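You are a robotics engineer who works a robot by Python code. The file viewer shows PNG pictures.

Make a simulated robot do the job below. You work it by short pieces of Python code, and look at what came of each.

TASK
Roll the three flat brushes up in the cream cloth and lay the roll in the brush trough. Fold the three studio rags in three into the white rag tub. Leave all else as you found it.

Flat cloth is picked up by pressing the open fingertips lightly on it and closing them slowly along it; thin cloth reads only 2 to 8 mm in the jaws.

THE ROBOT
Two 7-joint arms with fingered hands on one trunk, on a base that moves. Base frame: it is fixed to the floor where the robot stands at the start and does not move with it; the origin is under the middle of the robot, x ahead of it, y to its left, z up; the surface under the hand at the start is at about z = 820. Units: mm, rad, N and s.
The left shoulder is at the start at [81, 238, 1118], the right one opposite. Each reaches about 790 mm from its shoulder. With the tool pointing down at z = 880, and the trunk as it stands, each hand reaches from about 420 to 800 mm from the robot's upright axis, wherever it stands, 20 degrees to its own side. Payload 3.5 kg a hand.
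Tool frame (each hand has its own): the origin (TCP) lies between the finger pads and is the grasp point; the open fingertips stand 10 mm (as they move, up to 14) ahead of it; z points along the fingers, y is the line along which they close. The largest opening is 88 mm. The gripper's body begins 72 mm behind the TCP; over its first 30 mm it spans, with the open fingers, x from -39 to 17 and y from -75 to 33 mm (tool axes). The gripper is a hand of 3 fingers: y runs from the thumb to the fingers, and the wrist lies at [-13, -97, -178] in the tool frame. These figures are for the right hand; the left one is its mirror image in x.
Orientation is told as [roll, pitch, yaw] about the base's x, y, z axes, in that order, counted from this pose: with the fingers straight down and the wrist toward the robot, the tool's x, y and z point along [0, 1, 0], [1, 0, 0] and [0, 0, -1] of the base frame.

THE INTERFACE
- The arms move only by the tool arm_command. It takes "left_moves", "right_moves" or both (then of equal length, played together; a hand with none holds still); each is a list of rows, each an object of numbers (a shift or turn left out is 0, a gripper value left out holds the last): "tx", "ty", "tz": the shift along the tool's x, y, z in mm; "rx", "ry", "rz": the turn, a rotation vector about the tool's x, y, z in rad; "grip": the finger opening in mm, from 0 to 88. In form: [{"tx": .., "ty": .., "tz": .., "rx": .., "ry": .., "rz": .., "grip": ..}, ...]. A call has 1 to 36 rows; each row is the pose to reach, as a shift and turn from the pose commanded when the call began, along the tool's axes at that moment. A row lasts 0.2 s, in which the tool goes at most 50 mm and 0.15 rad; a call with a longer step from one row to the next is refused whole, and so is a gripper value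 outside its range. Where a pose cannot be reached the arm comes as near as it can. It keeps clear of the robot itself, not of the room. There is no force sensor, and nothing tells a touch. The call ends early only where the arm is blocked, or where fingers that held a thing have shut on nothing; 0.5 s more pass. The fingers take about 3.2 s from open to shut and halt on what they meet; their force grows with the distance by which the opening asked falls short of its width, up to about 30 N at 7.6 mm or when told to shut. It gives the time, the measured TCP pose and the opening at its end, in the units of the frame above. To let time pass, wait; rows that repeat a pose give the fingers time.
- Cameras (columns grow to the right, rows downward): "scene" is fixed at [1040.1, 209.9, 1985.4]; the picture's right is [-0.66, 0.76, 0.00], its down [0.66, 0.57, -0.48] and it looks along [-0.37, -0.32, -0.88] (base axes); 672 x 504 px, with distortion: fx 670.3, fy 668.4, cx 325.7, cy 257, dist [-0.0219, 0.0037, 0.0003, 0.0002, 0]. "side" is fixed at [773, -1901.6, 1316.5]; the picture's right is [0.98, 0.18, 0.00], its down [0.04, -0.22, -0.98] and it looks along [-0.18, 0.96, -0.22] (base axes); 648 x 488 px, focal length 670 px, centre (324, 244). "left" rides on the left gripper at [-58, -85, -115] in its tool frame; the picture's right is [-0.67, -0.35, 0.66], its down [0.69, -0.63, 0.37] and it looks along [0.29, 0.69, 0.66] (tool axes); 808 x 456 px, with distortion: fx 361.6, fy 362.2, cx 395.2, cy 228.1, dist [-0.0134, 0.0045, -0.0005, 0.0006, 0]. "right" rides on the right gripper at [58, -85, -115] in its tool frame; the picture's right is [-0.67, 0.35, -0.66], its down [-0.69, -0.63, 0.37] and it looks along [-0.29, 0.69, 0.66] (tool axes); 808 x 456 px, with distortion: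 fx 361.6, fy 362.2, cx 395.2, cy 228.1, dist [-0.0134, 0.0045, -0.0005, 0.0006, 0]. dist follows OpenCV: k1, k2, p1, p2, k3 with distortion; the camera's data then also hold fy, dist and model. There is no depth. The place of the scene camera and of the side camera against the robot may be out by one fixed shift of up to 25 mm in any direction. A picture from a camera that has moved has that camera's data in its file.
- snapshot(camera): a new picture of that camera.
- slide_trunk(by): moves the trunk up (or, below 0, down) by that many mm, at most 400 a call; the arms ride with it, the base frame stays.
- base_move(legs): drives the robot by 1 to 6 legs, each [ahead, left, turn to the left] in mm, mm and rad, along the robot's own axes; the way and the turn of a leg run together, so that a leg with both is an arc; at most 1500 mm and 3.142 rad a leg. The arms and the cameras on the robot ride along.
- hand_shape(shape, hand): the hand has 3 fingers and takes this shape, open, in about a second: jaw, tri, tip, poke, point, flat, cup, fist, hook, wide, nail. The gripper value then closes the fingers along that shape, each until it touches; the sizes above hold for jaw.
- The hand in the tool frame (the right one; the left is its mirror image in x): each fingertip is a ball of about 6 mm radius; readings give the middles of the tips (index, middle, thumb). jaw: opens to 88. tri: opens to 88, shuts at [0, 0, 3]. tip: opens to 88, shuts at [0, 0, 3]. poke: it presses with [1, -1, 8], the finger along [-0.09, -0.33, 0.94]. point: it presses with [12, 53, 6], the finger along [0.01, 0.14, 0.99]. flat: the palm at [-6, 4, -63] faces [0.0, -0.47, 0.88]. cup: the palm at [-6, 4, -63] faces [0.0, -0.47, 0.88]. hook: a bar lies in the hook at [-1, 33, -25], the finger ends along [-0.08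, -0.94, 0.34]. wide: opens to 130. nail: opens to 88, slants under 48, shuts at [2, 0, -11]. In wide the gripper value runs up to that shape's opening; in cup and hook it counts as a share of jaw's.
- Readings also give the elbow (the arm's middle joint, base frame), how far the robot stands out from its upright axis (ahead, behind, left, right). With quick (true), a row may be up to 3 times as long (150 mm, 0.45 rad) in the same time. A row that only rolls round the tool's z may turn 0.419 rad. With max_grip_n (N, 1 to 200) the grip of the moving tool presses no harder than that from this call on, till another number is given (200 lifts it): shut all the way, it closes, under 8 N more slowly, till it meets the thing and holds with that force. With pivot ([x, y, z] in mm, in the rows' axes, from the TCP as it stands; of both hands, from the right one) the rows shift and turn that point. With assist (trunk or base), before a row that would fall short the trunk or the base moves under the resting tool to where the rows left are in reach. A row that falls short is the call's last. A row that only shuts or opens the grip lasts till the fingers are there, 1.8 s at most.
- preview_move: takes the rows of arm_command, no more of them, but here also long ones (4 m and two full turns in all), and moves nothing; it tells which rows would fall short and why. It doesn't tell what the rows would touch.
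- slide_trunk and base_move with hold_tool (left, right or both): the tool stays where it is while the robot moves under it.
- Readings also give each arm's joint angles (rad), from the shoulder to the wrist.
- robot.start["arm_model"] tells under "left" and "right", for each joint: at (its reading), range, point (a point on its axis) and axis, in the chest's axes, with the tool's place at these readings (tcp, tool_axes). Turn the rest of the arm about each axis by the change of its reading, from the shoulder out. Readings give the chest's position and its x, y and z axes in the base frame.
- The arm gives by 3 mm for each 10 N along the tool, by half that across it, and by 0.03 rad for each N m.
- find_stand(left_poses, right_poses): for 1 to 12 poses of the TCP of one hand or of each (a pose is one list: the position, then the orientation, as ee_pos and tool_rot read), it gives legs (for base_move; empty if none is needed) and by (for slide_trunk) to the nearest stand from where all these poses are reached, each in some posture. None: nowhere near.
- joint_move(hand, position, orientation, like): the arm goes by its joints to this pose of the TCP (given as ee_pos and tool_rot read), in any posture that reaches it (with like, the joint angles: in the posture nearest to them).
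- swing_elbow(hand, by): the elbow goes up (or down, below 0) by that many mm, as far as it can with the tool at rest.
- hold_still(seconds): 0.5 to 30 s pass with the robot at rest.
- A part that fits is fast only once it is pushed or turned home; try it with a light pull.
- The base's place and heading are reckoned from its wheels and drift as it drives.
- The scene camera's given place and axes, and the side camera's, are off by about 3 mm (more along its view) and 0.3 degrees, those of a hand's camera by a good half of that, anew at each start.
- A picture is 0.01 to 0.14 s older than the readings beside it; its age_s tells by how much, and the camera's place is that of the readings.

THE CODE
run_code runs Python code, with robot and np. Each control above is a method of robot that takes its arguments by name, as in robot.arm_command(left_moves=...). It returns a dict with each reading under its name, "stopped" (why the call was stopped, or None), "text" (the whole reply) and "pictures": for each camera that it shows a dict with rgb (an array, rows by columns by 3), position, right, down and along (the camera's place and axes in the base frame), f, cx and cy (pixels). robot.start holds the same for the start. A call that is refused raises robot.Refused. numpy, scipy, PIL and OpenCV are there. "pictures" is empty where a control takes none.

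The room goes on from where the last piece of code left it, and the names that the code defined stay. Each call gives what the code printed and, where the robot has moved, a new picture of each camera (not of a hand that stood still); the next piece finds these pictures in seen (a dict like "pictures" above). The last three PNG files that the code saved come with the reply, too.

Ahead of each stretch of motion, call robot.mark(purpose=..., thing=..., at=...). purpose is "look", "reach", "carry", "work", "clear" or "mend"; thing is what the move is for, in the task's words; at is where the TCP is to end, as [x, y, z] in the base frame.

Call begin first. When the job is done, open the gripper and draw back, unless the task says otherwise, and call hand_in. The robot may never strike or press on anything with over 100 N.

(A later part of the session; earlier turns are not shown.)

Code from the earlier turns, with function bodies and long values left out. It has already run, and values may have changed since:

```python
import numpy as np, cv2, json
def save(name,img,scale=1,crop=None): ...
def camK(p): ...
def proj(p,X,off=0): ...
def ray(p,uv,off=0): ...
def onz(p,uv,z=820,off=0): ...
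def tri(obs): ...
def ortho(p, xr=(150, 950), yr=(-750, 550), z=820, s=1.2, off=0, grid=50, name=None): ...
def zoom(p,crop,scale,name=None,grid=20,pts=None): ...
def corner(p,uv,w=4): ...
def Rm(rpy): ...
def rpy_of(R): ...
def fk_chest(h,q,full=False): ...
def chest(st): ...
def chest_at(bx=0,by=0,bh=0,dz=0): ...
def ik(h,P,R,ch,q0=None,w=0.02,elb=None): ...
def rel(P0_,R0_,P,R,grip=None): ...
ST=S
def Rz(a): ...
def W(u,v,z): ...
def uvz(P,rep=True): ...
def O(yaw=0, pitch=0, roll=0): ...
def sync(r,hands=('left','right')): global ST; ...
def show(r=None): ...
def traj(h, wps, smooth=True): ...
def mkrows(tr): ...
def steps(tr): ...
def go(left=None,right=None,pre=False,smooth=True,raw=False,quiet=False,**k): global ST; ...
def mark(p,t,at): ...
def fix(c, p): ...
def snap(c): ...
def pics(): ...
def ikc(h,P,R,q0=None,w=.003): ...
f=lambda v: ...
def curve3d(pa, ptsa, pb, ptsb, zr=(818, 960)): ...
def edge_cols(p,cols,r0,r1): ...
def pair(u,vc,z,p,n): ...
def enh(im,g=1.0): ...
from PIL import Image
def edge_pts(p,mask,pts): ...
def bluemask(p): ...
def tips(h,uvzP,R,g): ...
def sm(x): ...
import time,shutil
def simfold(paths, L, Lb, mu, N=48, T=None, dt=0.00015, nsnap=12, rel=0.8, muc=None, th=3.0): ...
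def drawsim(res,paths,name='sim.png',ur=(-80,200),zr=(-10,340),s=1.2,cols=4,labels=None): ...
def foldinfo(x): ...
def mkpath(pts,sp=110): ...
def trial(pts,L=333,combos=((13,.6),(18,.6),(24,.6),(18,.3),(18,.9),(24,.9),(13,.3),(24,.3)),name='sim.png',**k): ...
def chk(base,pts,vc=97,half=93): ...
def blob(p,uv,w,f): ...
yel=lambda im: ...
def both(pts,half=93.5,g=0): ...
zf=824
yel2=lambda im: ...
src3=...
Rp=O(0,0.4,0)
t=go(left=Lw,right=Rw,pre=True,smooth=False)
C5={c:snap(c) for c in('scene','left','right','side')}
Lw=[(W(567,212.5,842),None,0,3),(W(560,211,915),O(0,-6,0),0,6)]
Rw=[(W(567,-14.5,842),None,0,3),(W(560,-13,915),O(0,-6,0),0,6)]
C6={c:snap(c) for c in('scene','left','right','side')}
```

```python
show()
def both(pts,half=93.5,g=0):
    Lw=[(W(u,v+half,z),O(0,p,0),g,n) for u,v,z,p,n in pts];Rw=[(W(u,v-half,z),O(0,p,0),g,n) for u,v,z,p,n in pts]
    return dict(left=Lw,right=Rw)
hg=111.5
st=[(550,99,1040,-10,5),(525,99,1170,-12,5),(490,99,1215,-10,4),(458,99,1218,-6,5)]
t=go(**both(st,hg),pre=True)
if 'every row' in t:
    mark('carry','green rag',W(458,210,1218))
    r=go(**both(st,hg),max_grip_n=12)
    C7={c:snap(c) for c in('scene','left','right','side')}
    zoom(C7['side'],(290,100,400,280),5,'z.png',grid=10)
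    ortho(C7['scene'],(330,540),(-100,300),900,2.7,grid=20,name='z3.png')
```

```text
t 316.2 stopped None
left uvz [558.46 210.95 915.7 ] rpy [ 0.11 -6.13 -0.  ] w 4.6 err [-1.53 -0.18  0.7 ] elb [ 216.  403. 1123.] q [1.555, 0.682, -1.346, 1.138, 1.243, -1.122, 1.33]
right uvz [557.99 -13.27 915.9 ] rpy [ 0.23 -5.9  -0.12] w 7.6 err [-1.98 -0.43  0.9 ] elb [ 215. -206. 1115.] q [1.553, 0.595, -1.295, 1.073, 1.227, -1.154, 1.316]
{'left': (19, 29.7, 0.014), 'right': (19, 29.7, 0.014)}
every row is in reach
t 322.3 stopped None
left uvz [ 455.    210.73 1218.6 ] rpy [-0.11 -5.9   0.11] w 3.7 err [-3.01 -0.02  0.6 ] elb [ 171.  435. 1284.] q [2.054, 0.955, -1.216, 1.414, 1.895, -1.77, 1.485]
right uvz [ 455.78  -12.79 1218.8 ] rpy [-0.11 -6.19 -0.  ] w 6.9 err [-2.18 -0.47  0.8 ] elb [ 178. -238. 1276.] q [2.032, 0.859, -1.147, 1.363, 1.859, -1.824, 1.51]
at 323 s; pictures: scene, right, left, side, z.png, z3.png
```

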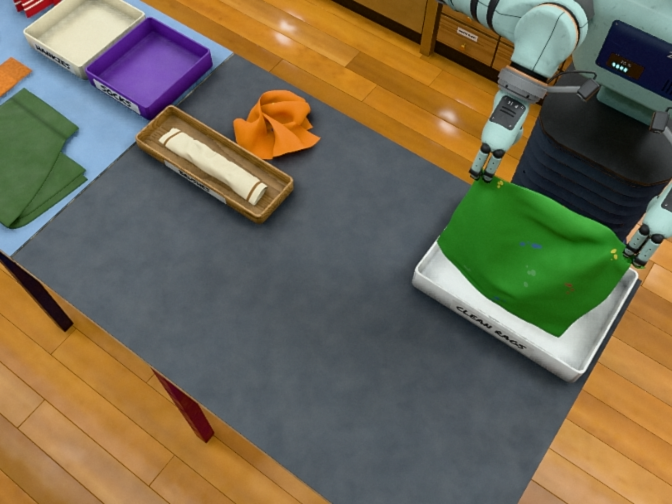

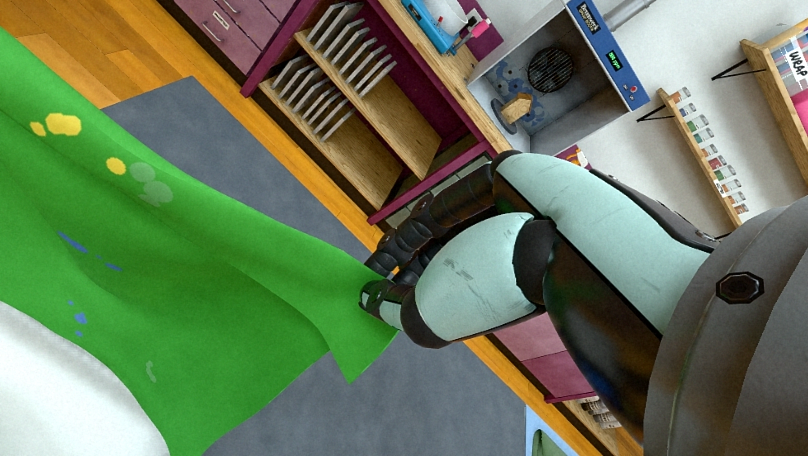

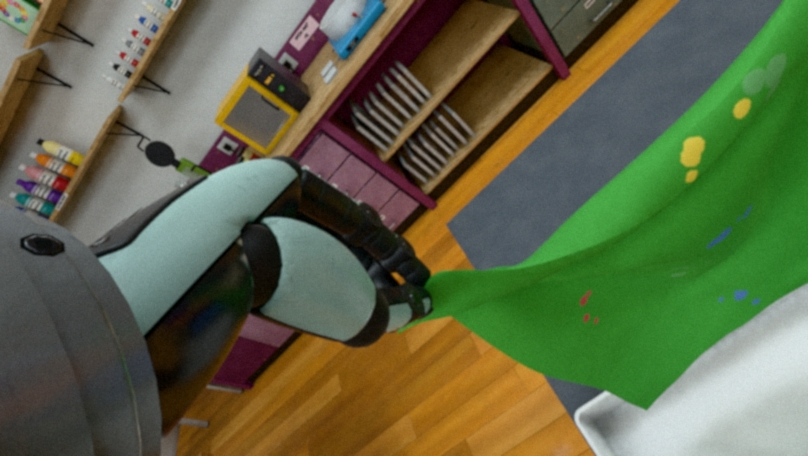

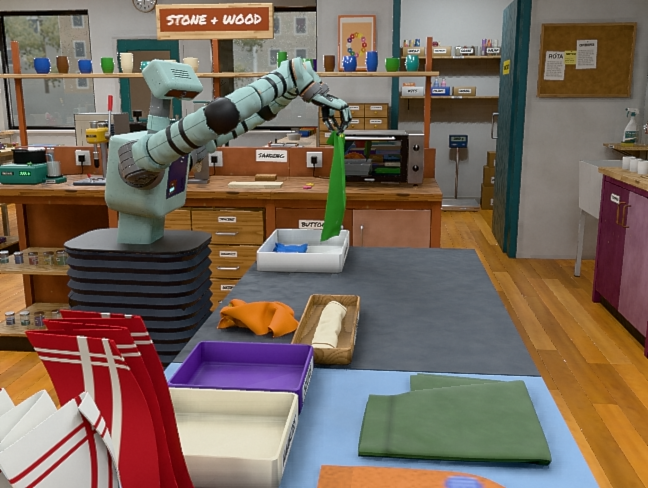

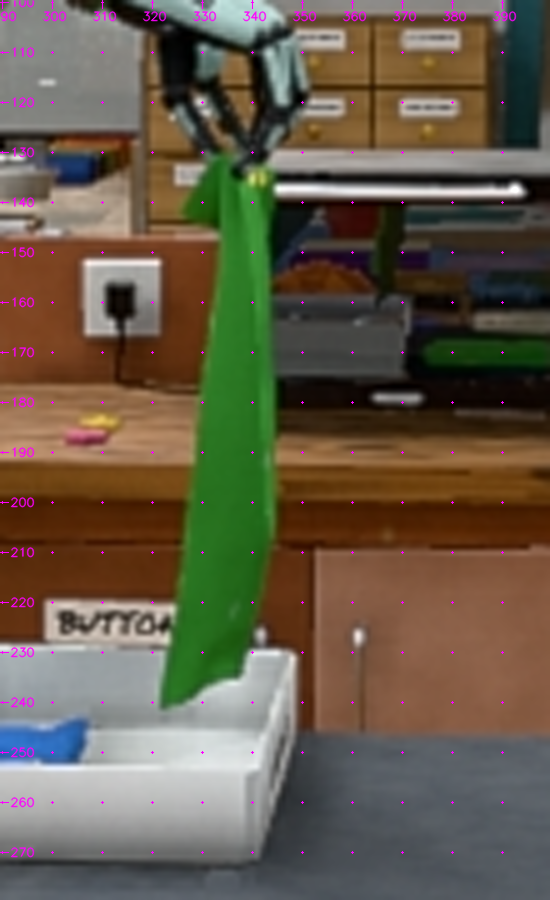

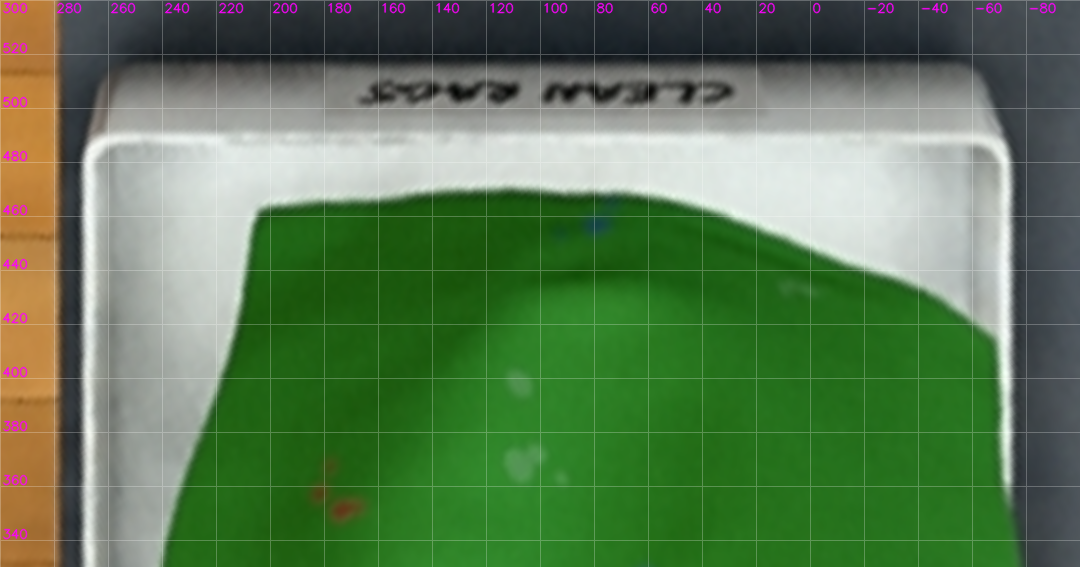

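```python
S=C7['scene']
zoom(S,(420,160,660,350),4,'z.png',grid=10)
def greenmask(p):
    im=p['rgb'].astype(int); return ((im[...,1]-im[...,0])>30)&((im[...,1]-im[...,2])>30)
lb=corner(S,(559.5,337.5),3);print(lb)
print('LB',tri([(S,lb),(C7['left'],(647,409))]))
print('RB',tri([(S,(436.5,240.5)),(C7['side'],(321.8,241.3))]))
hem=[(436.5,240.5),(444,254),(455,265),(470,283),(485,296),(500,305),(515,314),(535,326),(559.5,337.5)]
m=greenmask(S);hem=[(436.5,240.5)]+[(x,np.where(m[200:345,x])[0].max()+200.5) for x in range(440,559,6)]+[tuple(lb)]
ml=greenmask(C7['left']);pl=[(x,np.where(ml[:,x])[0].max()+.5) for x in (655,680,710,740,770,800)]
print(curve3d(C7['left'],pl,S,hem,(860,960)))
mr=greenmask(C7['right']);pr=[(x,np.where(mr[:,x])[0].max()+.5) for x in (3,30,60,90,120,150,165)]
print(curve3d(C7['right'],pr,S,hem,(860,960)))
print('TR',tri([(C7['right'],(349,383)),(C7['side'],(326,143))]))
```

```text
[559.5 337.5]
LB (array([448.59, 205.91, 895.65]), [0.6224176510549215, 0.6224176510550287])
RB (array([421.22, -69.31, 914.21]), [2.759996922391307, 2.7599969223912617])
[[463.01 183.22 896.     0.07]
 [466.91 151.95 900.5    0.04]
 [470.52 117.92 902.     0.13]
 [469.76  89.95 903.     0.01]
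 [469.23  63.18 905.5    0.07]
 [466.69  40.38 907.     0.02]]
[[460.62 137.41 886.     0.04]
 [462.92 115.83 887.5    0.12]
 [462.6   87.6  890.     0.13]
 [463.72  60.07 894.5    0.09]
 [458.89  25.98 900.     0.11]
 [445.41 -15.98 907.     0.13]
 [438.58 -37.78 908.     0.14]]
TR (array([ 432.42,  -32.99, 1190.62]), [0.21514695088848376, 0.2151469508885838])
at 323 s; pictures: z.png
```

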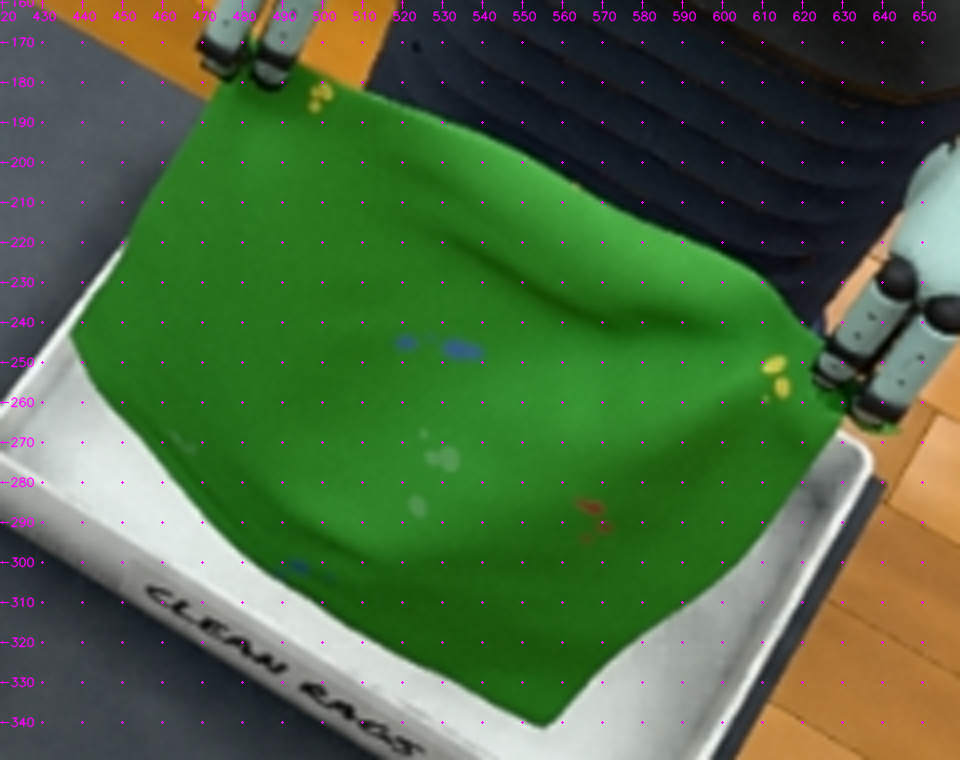

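```python
L_,R_=C7['left'],C7['right']
print('LB',tri([(S,(555,341.5)),(L_,(647,409))]))
print('blue big',tri([(S,(534,246.5)),(L_,(720,238)),(R_,(74,243))]))
print('blue sm',tri([(S,(520.5,245)),(L_,(745,214)),(R_,(115,267))]))
print('red',tri([(S,(567,286)),(L_,(586,299))]))
print('blue low',tri([(S,(493.5,301)),(L_,(741,296)),(R_,(80,319))]))
print('grey R',tri([(S,(465,270)),(R_,(151,371))]))
print('grey M',tri([(S,(523.5,286)),(L_,(680,274))]))
print('yel',tri([(L_,(742,108)),(R_,(116,166))]))
hem=[(436.5,240.5)]+[(x,np.where(m[200:345,x])[0].max()+200.5) for x in range(440,555,6)]+[(555,341.5)]
print(curve3d(L_,pl,S,hem,(860,960)))
Image.fromarray(enh(R_['rgb'])).save('r.png');Image.fromarray(enh(L_['rgb'])).save('l.png')
```

```text
LB (array([451.83, 205.78, 880.69]), [1.321391451477558, 1.3213914514775287])
blue big (array([ 447.92,   95.63, 1101.91]), [2.5317715943088825, 1.7379060261807426, 1.2677419666801613])
blue sm (array([ 453.35,   76.57, 1094.01]), [2.20493463240666, 2.357903831020179, 0.43132012793831087])
red (array([ 471.72,  166.17, 1089.66]), [0.8968716642367216, 0.8968716642367168])
blue low (array([471.69,  81.69, 927.09]), [2.7547827590308556, 1.4929263371918198, 1.9657124636102172])
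grey R (array([461.35,  11.06, 951.01]), [1.2533704442047695, 1.253370444204747])
grey M (array([ 474.73,  111.48, 1028.72]), [1.1356038326526607, 1.1356038326526812])
yel (array([ 435.01,   86.69, 1201.1 ]), [0.4981200139501141, 0.49812001395003047])
[[463.01 183.22 896.     0.06]
 [466.91 151.95 900.5    0.05]
 [470.52 117.92 902.     0.04]
 [469.76  89.95 903.     0.06]
 [469.23  63.18 905.5    0.11]
 [466.69  40.38 907.     0.12]]
at 323 s; pictures: r.png, l.png
```

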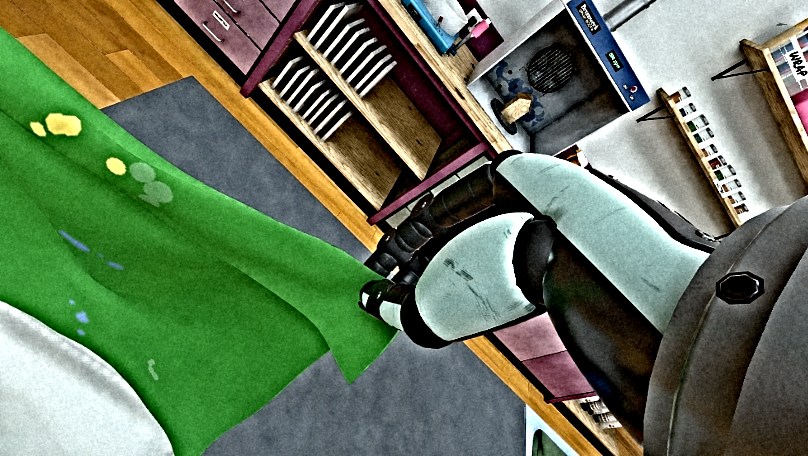

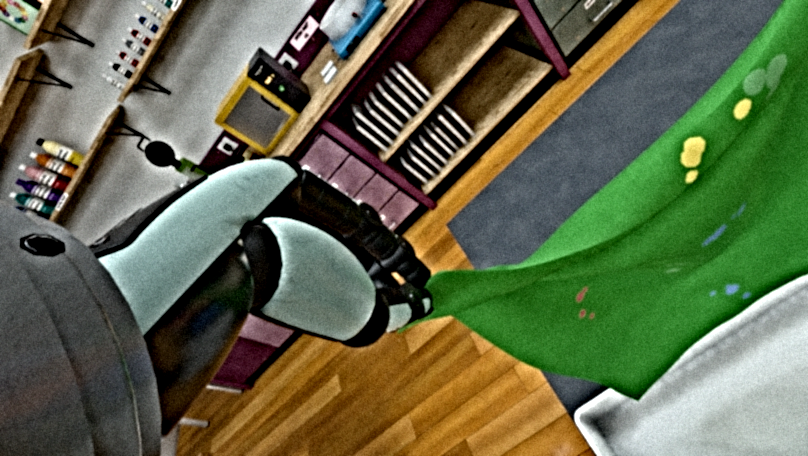

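```python
def hemcheck():
    S=snap('scene');m=greenmask(S);return S,[int(np.where(m[200:360,x])[0].max()+200) for x in (450,480,510,540)]
for i in range(6):
    S,hh=hemcheck();print(hh);time.sleep(.3)
C8={c:snap(c) for c in('scene','left','right','side')}
zoom(C8['scene'],(420,160,660,350),4,'z.png',grid=10)
zoom(C8['side'],(290,100,400,280),5,'z2.png',grid=10)
Image.fromarray(np.vstack([enh(C8['left']['rgb']),enh(C8['right']['rgb'])])).save('l.png')
```

```text
[260, 292, 312, 328]
[260, 292, 312, 328]
[260, 292, 312, 328]
[260, 292, 312, 328]
[260, 292, 312, 328]
[260, 292, 312, 328]
at 325 s; pictures: z.png, z2.png, l.png
```

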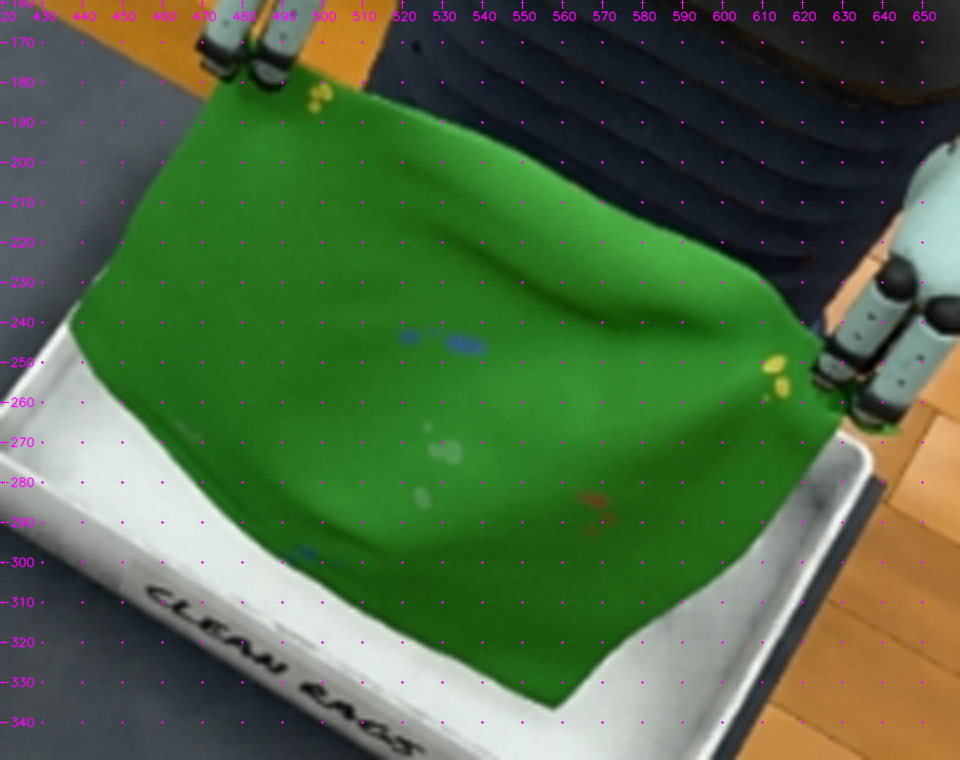

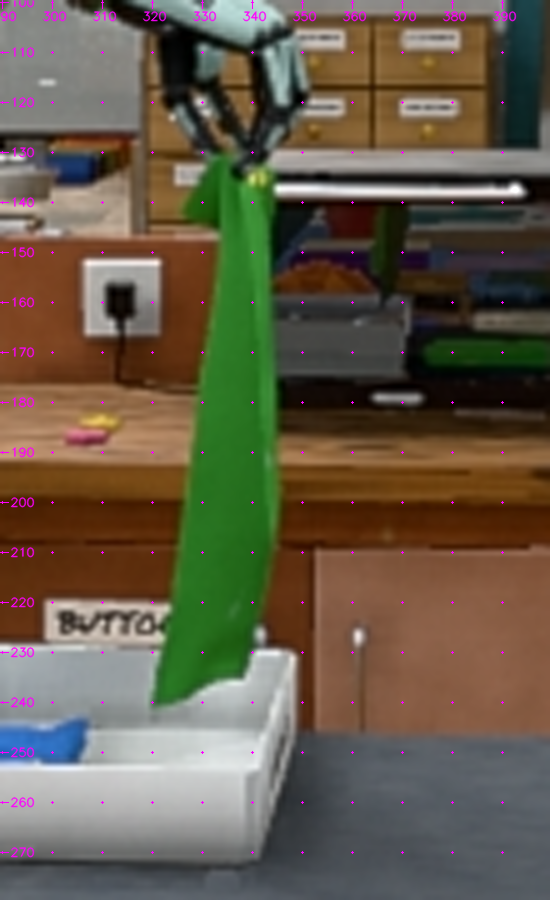

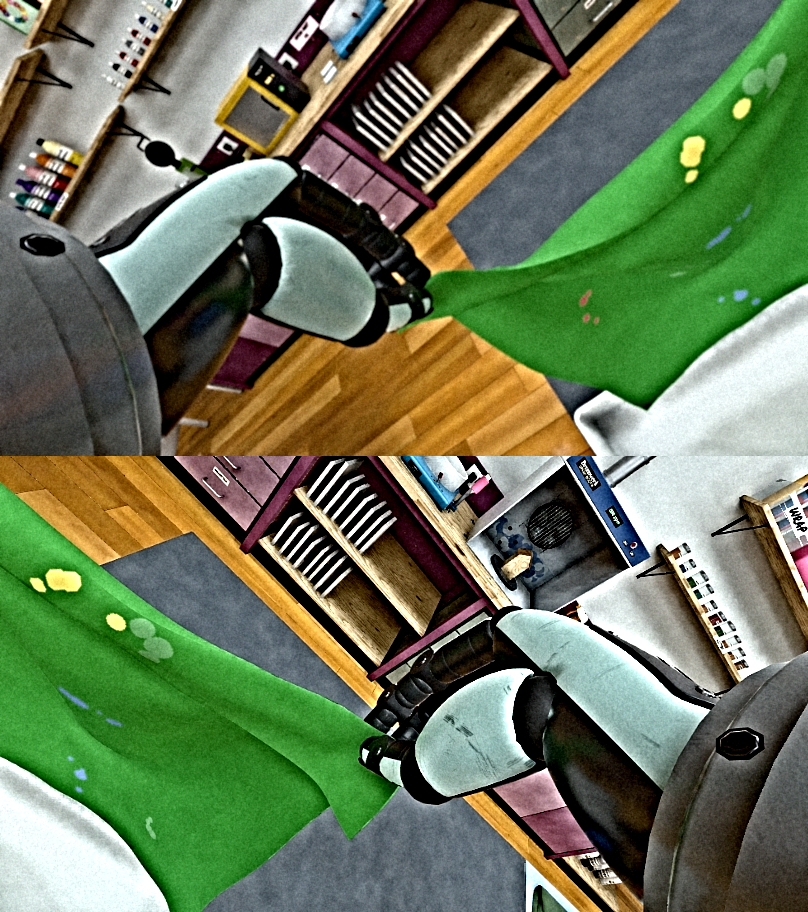

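```python
S,L_,R_=C8['scene'],C8['left'],C8['right']
print('LB',tri([(S,(558,336.7)),(L_,(648,409))]))
print('RB',tri([(S,(436.2,239.5)),(C8['side'],(320.3,240.5))]))
print('blue big',tri([(S,(535,245.3)),(L_,(720,237)),(R_,(74,243))]))
print('red',tri([(S,(568,284.5)),(L_,(586,299))]))
print('blue low',tri([(S,(496,297.5)),(L_,(741,296)),(R_,(80,318))]))
print('grey R',tri([(S,(465.5,267.5)),(R_,(151,371))]))
print('grey M',tri([(S,(525,284)),(L_,(678,274))]))
m=greenmask(S);hem=[(436.2,239.5)]+[(x,np.where(m[200:345,x])[0].max()+200.5) for x in range(440,558,6)]+[(558,336.7)]
ml=greenmask(L_);pl=[(x,np.where(ml[:,x])[0].max()+.5) for x in (655,680,710,740,770,800)]
print(curve3d(L_,pl,S,hem,(860,960)))
mr=greenmask(R_);pr=[(x,np.where(mr[:,x])[0].max()+.5) for x in (3,30,60,90,120,150,165)]
print(curve3d(R_,pr,S,hem,(860,960)))
```

```text
LB (array([448.36, 204.18, 895.14]), [0.45918730434521154, 0.45918730434518557])
RB (array([418.59, -70.71, 915.88]), [0.957791639035159, 0.9577916390352571])
blue big (array([ 447.04,   95.65, 1104.4 ]), [2.2041816401408085, 2.0417330391959863, 0.9716529012871854])
red (array([ 470.35,  166.08, 1092.51]), [0.814002961844495, 0.8140029618444965])
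blue low (array([469.01,  82.39, 937.08]), [2.7302495548101153, 2.3157297257100993, 0.8680010638116108])
grey R (array([459.81,  10.76, 956.84]), [2.0669457563847797, 2.0669457563847837])
grey M (array([ 473.36,  112.43, 1034.05]), [1.7050624264474332, 1.705062426447439])
[[450.44 195.42 894.5    0.08]
 [455.   163.68 900.     0.14]
 [460.08 128.19 904.     0.09]
 [460.91  99.15 904.5    0.1 ]
 [461.8   71.26 907.     0.1 ]
 [460.63  47.26 908.5    0.07]]
[[457.35 134.48 900.     0.08]
 [459.22 113.09 900.5    0.09]
 [458.64  85.22 901.5    0.11]
 [459.4   57.32 902.     0.1 ]
 [453.26  22.77 908.     0.07]
 [439.88 -20.01 910.     0.1 ]
 [431.68 -43.53 909.     0.09]]
at 325 s; pictures: none, as the robot has not moved
```

```python
src4=src3.replace('obs=(),x0=None','obs=(),x0=None,k0=0').replace("M=Bb/ds*np.angle(e[:,1:]*e[:,:-1].conj())","M=Bb/ds*(np.angle(e[:,1:]*e[:,:-1].conj())-K0)").replace("    snaps=[];","    K0=k0*ds*(np.arange(N-2)>(N-2)*.72)[None]\n    snaps=[];")
exec(src4)
obsB=[(-8+0j,-8+52j,4.5,None),(136+10j,137+10j,12,.7),(136+3j,220+3j,7,.7)]
Lg=324;Lhg=316
P=mkpath([(40,400,0),(40,401,0)]);P[:,0]*=10
for k0 in (.015,.025):
    r0=simfold([P],Lg,[18],[.35],k0=k0,rel=.01);x=r0[1][0];print(k0,(x.real-40).round()[::4],np.degrees(np.angle((x[-1]-x[-5])*1j)))
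def multi(pathsets,combos,name='sim.png',sp=110,ur=(-80,200),**k):
    paths=[];lb=[];cs=[]
    for i,pts in enumerate(pathsets):
        P=mkpath(pts,sp) if not isinstance(pts,np.ndarray) else pts
        for c in combos: paths.append(P);lb.append('%d %s'%(i,c));cs.append(c)
    res=simfold(paths,Lg,[c[0] for c in cs],[c[1] for c in cs],**k)
    drawsim(res,paths,name,ur=ur,zr=(-10,370),labels=lb,cols=len(combos),s=1.1)
    for b,c in enumerate(lb): print(c,str(foldinfo(res[1][b])).replace('np.float64',''))
    return res
cb=((18,.25),(18,.4),(14,.35),(22,.5))
res=multi([[(12,Lhg+25,0),(12,Lhg+4,0),(55,Lhg-12,0),(95,Lhg-40,0),(140,Lhg-92,0)],
           [(-35,Lhg+28,0),(-35,Lhg+24,0),(50,Lhg+16,0),(85,Lhg-50,0),(110,Lhg-80,0),(140,Lhg-92,0)],
           [(-35,Lhg+28,0),(-35,Lhg+20,0),(45,Lhg+5,0),(80,Lhg-70,0),(110,Lhg-90,0),(140,Lhg-92,0)]],cb,obs=obsB,k0=.02,rel=.01)
```

```text
0.015 [ 0. -0. -0. -0. -0.  0.  0.  0. -0. -1. -1.  0.] 9.357548855926323
0.025 [ 0. -0. -0. -0. -0.  0.  0.  0. -0. -1. -1.  0.] 15.661115407867106
0 (18, 0.25) ('held 140', [((0.09), 62)], 'hem 88', 'h 231')
0 (18, 0.4) ('held 140', [], 'hem 16', 'h 231')
0 (14, 0.35) ('held 140', [], 'hem 19', 'h 231')
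0 (22, 0.5) ('held 140', [], 'hem 18', 'h 231')
1 (18, 0.25) ('held 140', [((0.09), -26)], 'hem -13', 'h 231')
1 (18, 0.4) ('held 140', [((0.09), -22)], 'hem -16', 'h 231')
1 (14, 0.35) ('held 140', [((0.06), -21)], 'hem -16', 'h 231')
1 (22, 0.5) ('held 140', [((0.09), -21)], 'hem -14', 'h 231')
2 (18, 0.25) ('held 140', [((0.09), -31)], 'hem -12', 'h 231')
2 (18, 0.4) ('held 140', [((0.09), -26)], 'hem -12', 'h 231')
2 (14, 0.35) ('held 140', [((0.09), -26)], 'hem -12', 'h 231')
2 (22, 0.5) ('held 140', [((0.09), -27)], 'hem -13', 'h 231')
at 325 s; pictures: sim.png
```

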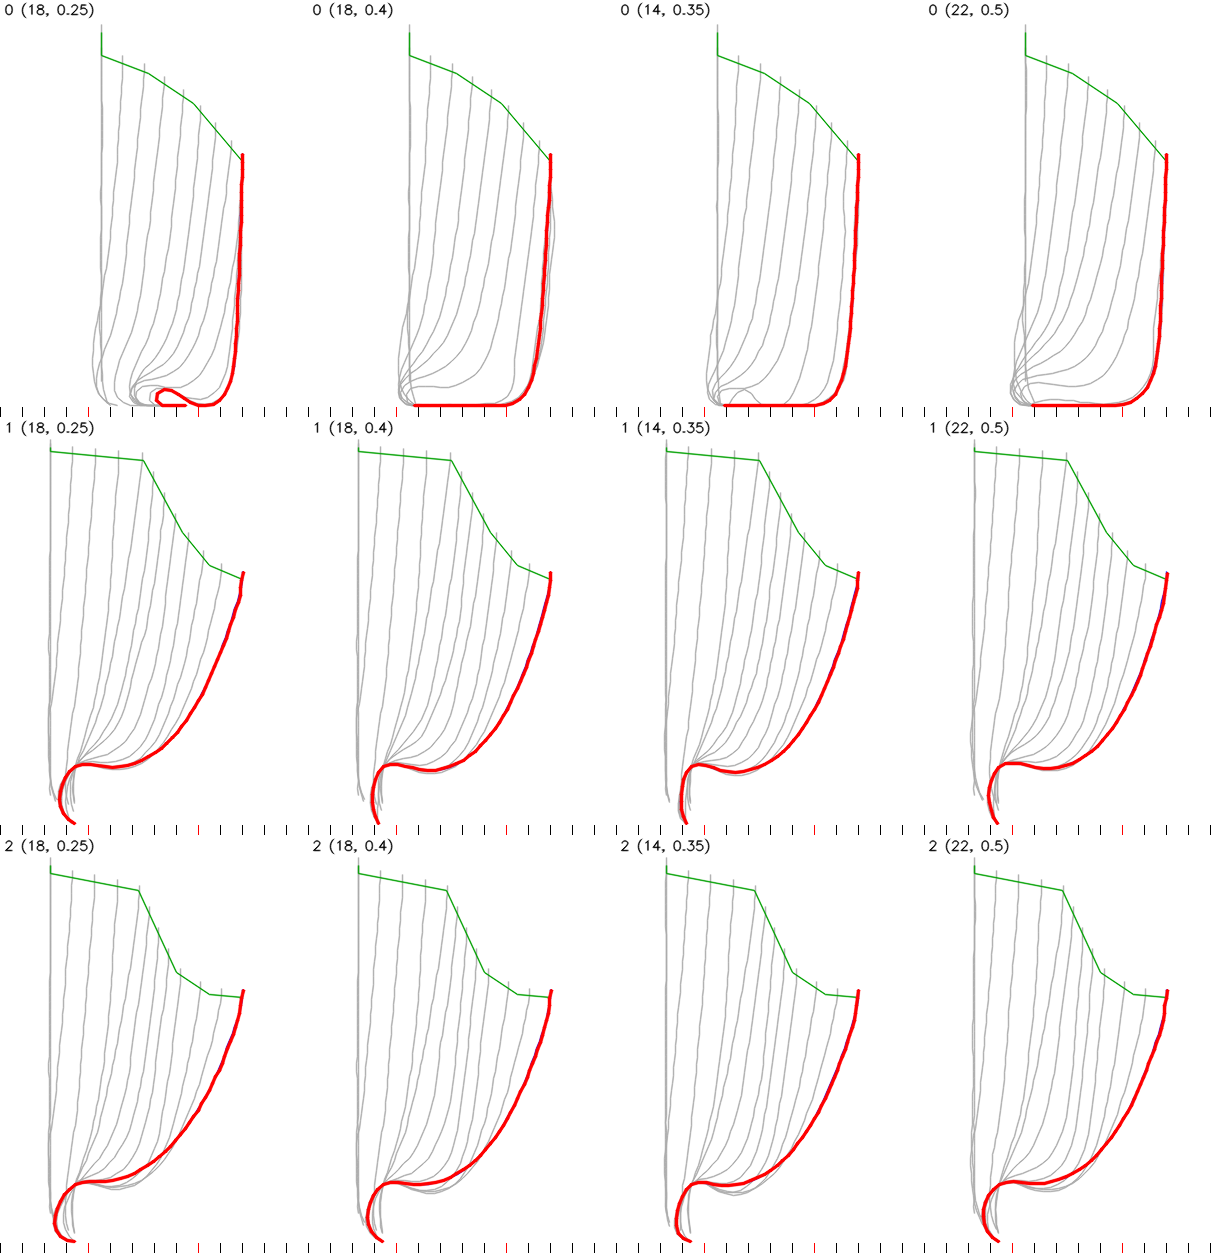

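```python
Lg=322;Lhg=314
pB=[(10,Lhg+25,0),(10,Lhg+4,0),(52,Lhg-8,0),(82,Lhg-26,0),(112,Lhg-56,0),(140,Lhg-96,0),(140,Lhg-97,0),(75,Lhg-146,0),(-8,Lhg-216,0),(-8,Lhg-217,0),(35,58,-10),(66,32,-20)]
res=multi([pB,mkpath(pB,150)],cb,obs=obsB,k0=.02,rel=.6,sp=100)
for b in range(8): print(str(foldinfo(res[2][b])).replace('np.float64',''))
```

```text
0 (18, 0.25) ('held 64', [((0.98), 66), ((0.79), 18), ((0.43), 119), ((0.17), 41)], 'hem 93', 'h 38')
0 (18, 0.4) ('held 64', [((0.98), 66), ((0.74), 8), ((0.36), 123)], 'hem 13', 'h 38')
0 (14, 0.35) ('held 64', [((0.98), 66), ((0.72), 3), ((0.34), 122)], 'hem 19', 'h 38')
0 (22, 0.5) ('held 64', [((0.98), 66), ((0.74), 9), ((0.36), 122)], 'hem 11', 'h 38')
1 (18, 0.25) ('held 64', [((0.98), 66), ((0.79), 16), ((0.43), 116), ((0.17), 38)], 'hem 89', 'h 38')
1 (18, 0.4) ('held 64', [((0.96), 66), ((0.74), 10), ((0.36), 120)], 'hem 8', 'h 38')
1 (14, 0.35) ('held 64', [((0.96), 66), ((0.72), 5), ((0.34), 121)], 'hem 14', 'h 38')
1 (22, 0.5) ('held 64', [((0.98), 66), ((0.74), 7), ((0.36), 120)], 'hem 10', 'h 38')
('held 33', [((0.87), -4), ((0.43), 120), ((0.17), 43)], 'hem 93', 'h 21')
('held 86', [((0.74), 10), ((0.36), 124)], 'hem 13', 'h 21')
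('held 85', [((0.72), 2), ((0.32), 121)], 'hem 19', 'h 14')
('held 70', [((0.77), 4), ((0.36), 122)], 'hem 11', 'h 25')
('held 34', [((0.85), -4), ((0.45), 117), ((0.17), 39)], 'hem 90', 'h 22')
('held 84', [((0.74), 8), ((0.36), 120)], 'hem 8', 'h 21')
('held 89', [((0.72), 5), ((0.34), 121)], 'hem 14', 'h 16')
('held 68', [((0.77), 1), ((0.36), 120)], 'hem 10', 'h 24')
at 325 s; pictures: sim.png
```

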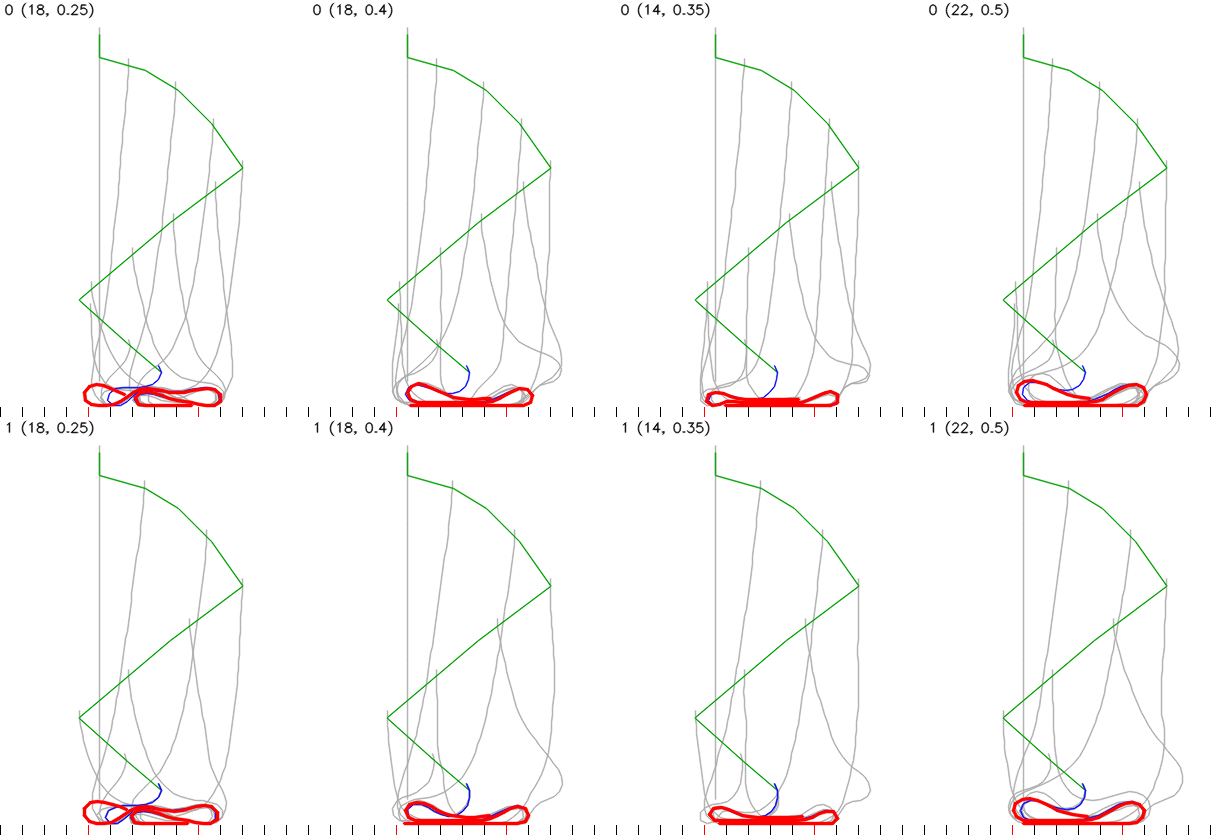

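```python
def both2(pts,half,g=0):
    # u,v,z,pitch,du(right ahead of left),dz(right below left),n
    Lw=[];Rw=[]
    for u,v,z,p,du,dz,n in pts:
        hv=np.sqrt(half**2-(du/2)**2-(dz/2)**2)
        Lw.append((W(u-du/2,v+hv,z+dz/2),O(0,p,0),g,n));Rw.append((W(u+du/2,v-hv,z-dz/2),O(0,p,0),g,n))
    return dict(left=Lw,right=Rw)
st=[(459,101,zf+Lhg+35,-6,12,16,6),(464,101,zf+Lhg+5,-6,14,16,5),(420,101,zf+Lhg-8,-8,12,16,2),(388,101,zf+Lhg-26,-10,6,16,2),(360,101,zf+Lhg-54,-10,2,16,3)]
t=go(**both2(st,hg),pre=True)
if 'every row' in t:
    mark('work','green rag',W(360,212,zf+Lhg-46))
    r=go(**both2(st,hg),max_grip_n=12)
    time.sleep(1.0)
    C9={c:snap(c) for c in('scene','left','right','side')}
    ortho(C9['scene'],(280,520),(-120,320),825,2.5,grid=20,name='z3.png')
    zoom(C9['side'],(260,130,380,280),5,'z.png',grid=10)
```

```text
{'left': (18, 26.7, 0.017), 'right': (18, 28.3, 0.017)}
every row is in reach
t 329.3 stopped None
left uvz [ 357.81  212.5  1091.9 ] rpy [  0.11 -10.2   -0.  ] w 3.5 err [-1.2   0.19 -0.1 ] elb [ 147.  501. 1248.] q [1.887, 1.173, -1.302, 2.138, 1.637, -1.705, 1.979]
right uvz [ 359.05  -10.46 1076.4 ] rpy [ 0.11 -9.91 -0.  ] w 6.9 err [-1.92 -0.41  0.4 ] elb [ 163. -303. 1231.] q [1.829, 1.052, -1.26, 2.098, 1.606, -1.77, 2.037]
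at 330 s; pictures: scene, right, left, side, z3.png, z.png
```

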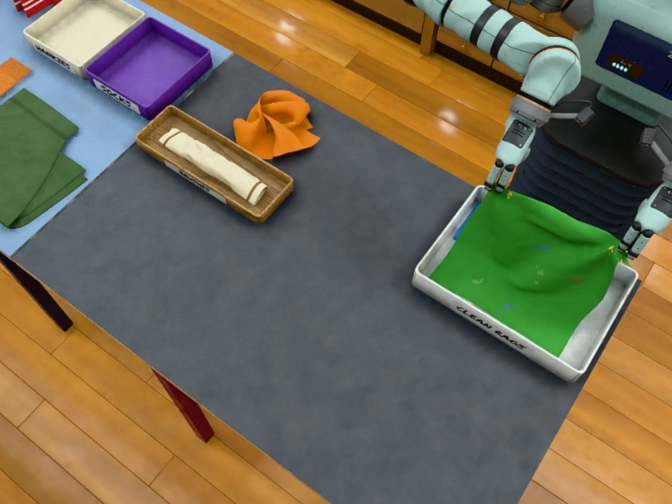

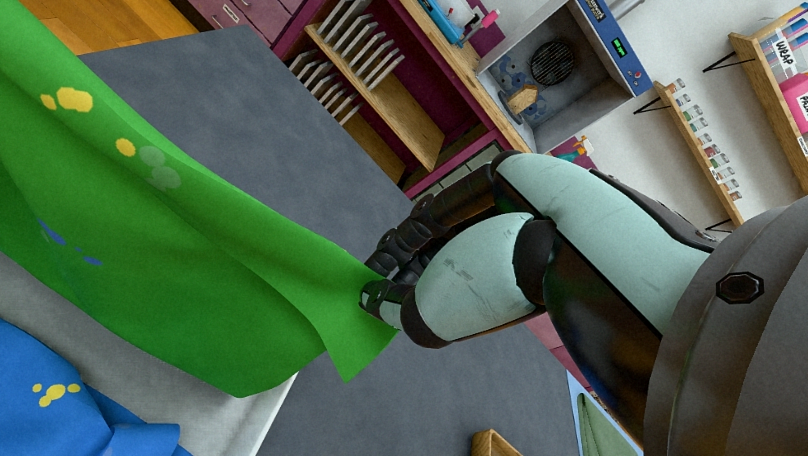

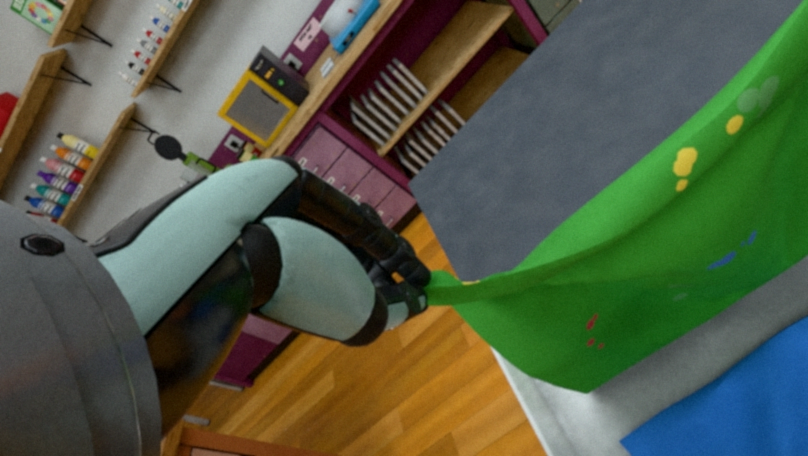

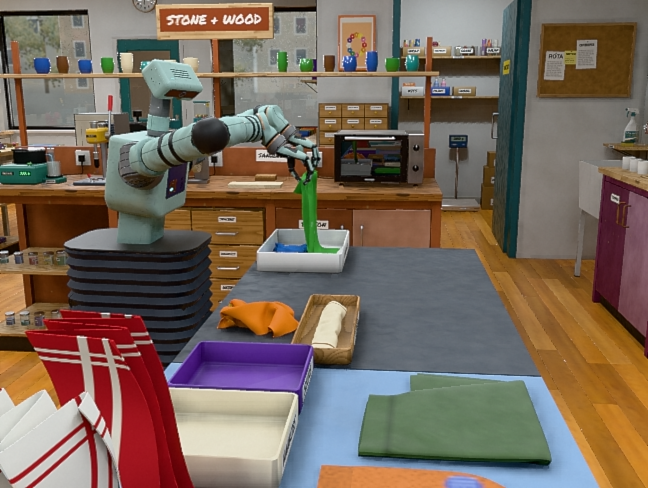

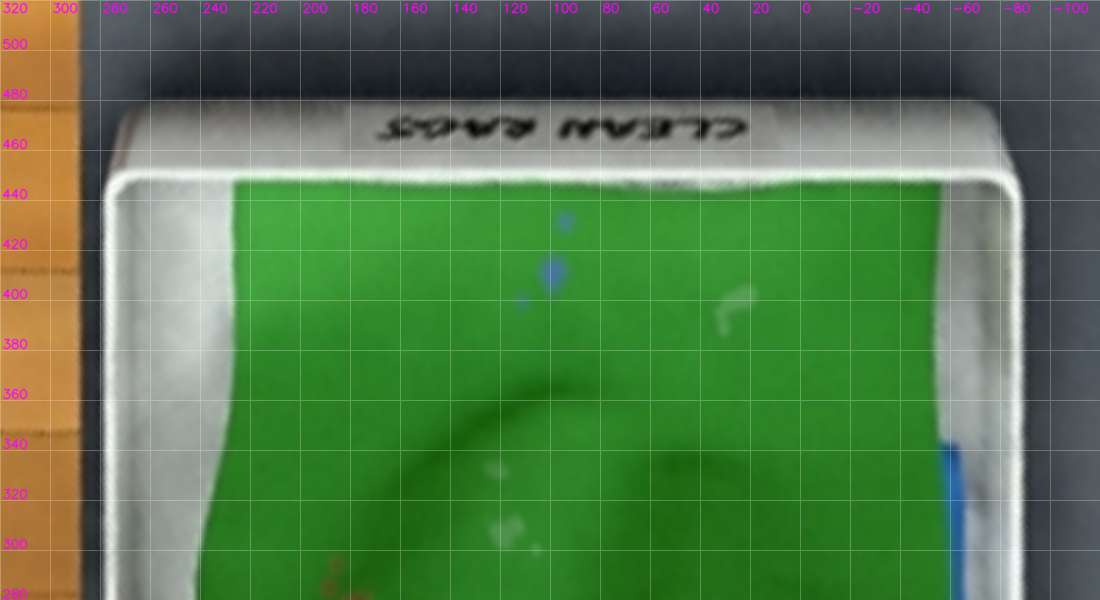

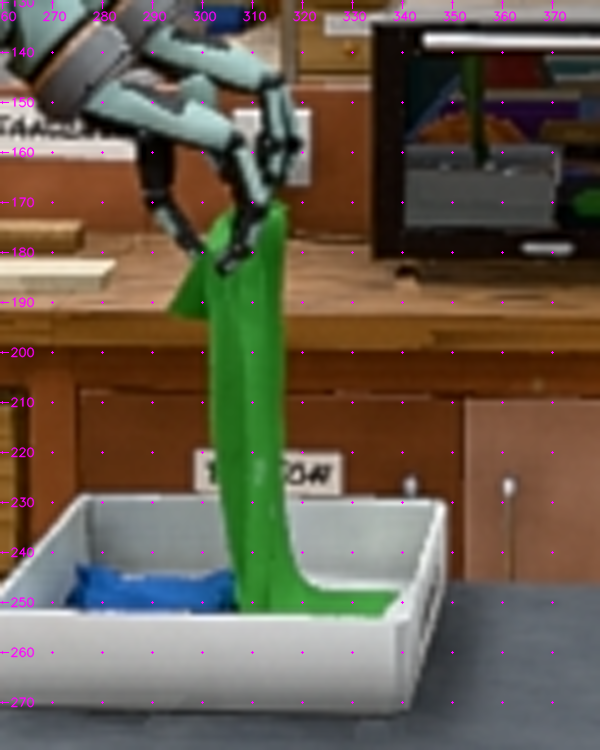

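```python
st=[(331,95,zf+Lhg-95,-8,0,16,5),(394,92,zf+Lhg-145,0,0,16,5),(474,92,zf+Lhg-212,5,0,15,6)]
t=go(**both2(st,hg),pre=True)
if 'every row' in t:
    mark('work','green rag',W(474,203,zf+Lhg-204))
    r=go(**both2(st,hg),max_grip_n=12)
    D0={c:snap(c) for c in('scene','left','right','side')}
    ortho(D0['scene'],(200,520),(-120,320),835,2.5,grid=20,name='z3.png')
    zoom(D0['side'],(250,160,380,280),6,'z.png',grid=10)
```

```text
{'left': (16, 19.6, 0.028), 'right': (16, 19.6, 0.028)}
every row is in reach
t 331.5 stopped stopped in row 5 (left hand): the held thing left the tool; the commanded pose is now the measured one
left uvz [ 329.61  206.29 1053.5 ] rpy [-0.11 -8.42  0.11] w 0.0 err [-144.15   -8.8   120.  ] elb [ 151.  501. 1238.] q [1.85, 1.162, -1.347, 2.253, 1.597, -1.728, 2.115]
right uvz [ 329.68  -16.27 1038.7 ] rpy [-0.23 -8.31 -0.  ] w 6.9 err [-144.08   -8.86  120.2 ] elb [ 162. -312. 1219.] q [1.784, 1.073, -1.304, 2.227, 1.567, -1.787, 2.149]
t: 331.5
left_ee_pos: [314.0, 227.3, 1053.5]
left_tool_rot: [-0.002, -0.147, 0.084]
left_gripper_width: 0.0
left_shape: jaw
left_fingertips: [[-5.4, 5.2, 4.0], [8.9, 3.5, 2.7], [0.8, -3.4, 1.8]]
left_joint angles: [1.85, 1.162, -1.347, 2.253, 1.597, -1.728, 2.115]
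left_elbow: [112.0, 506.0, 1238.0]
right_ee_pos: [332.3, 5.5, 1038.7]
right_tool_rot: [-0.004, -0.145, 0.082]
right_gripper_width: 6.9
right_shape: jaw
right_fingertips: [[5.4, 7.7, 2.2], [-9.3, 7.4, 1.4], [0.2, -2.2, -1.3]]
right_joint angles: [1.784, 1.073, -1.304, 2.227, 1.567, -1.787, 2.149]
right_elbow: [189.0, -303.0, 1219.0]
left joints allow a turn about the tool's z of: [2.443, -1.571]
right joints allow a turn about the tool's z of: [1.571, -2.443]
trunk travel left (down, up): [-209.0, 245.0]
robot x, y, heading: [-165.4, 75.8, 0.072]
stands out: [530.0, 250.0, 480.0, 460.0]
chest position: [-140.0, 72.8, 1131.7]
chest axes: [[0.9842, 0.0712, -0.1622], [-0.0722, 0.9974, -0.0001], [0.1618, 0.0118, 0.9867]]
stopped in row 5 (left hand): the held thing left the tool; the commanded pose is now the measured one
at 333 s; pictures: scene, right, left, side, z3.png, z.png
```

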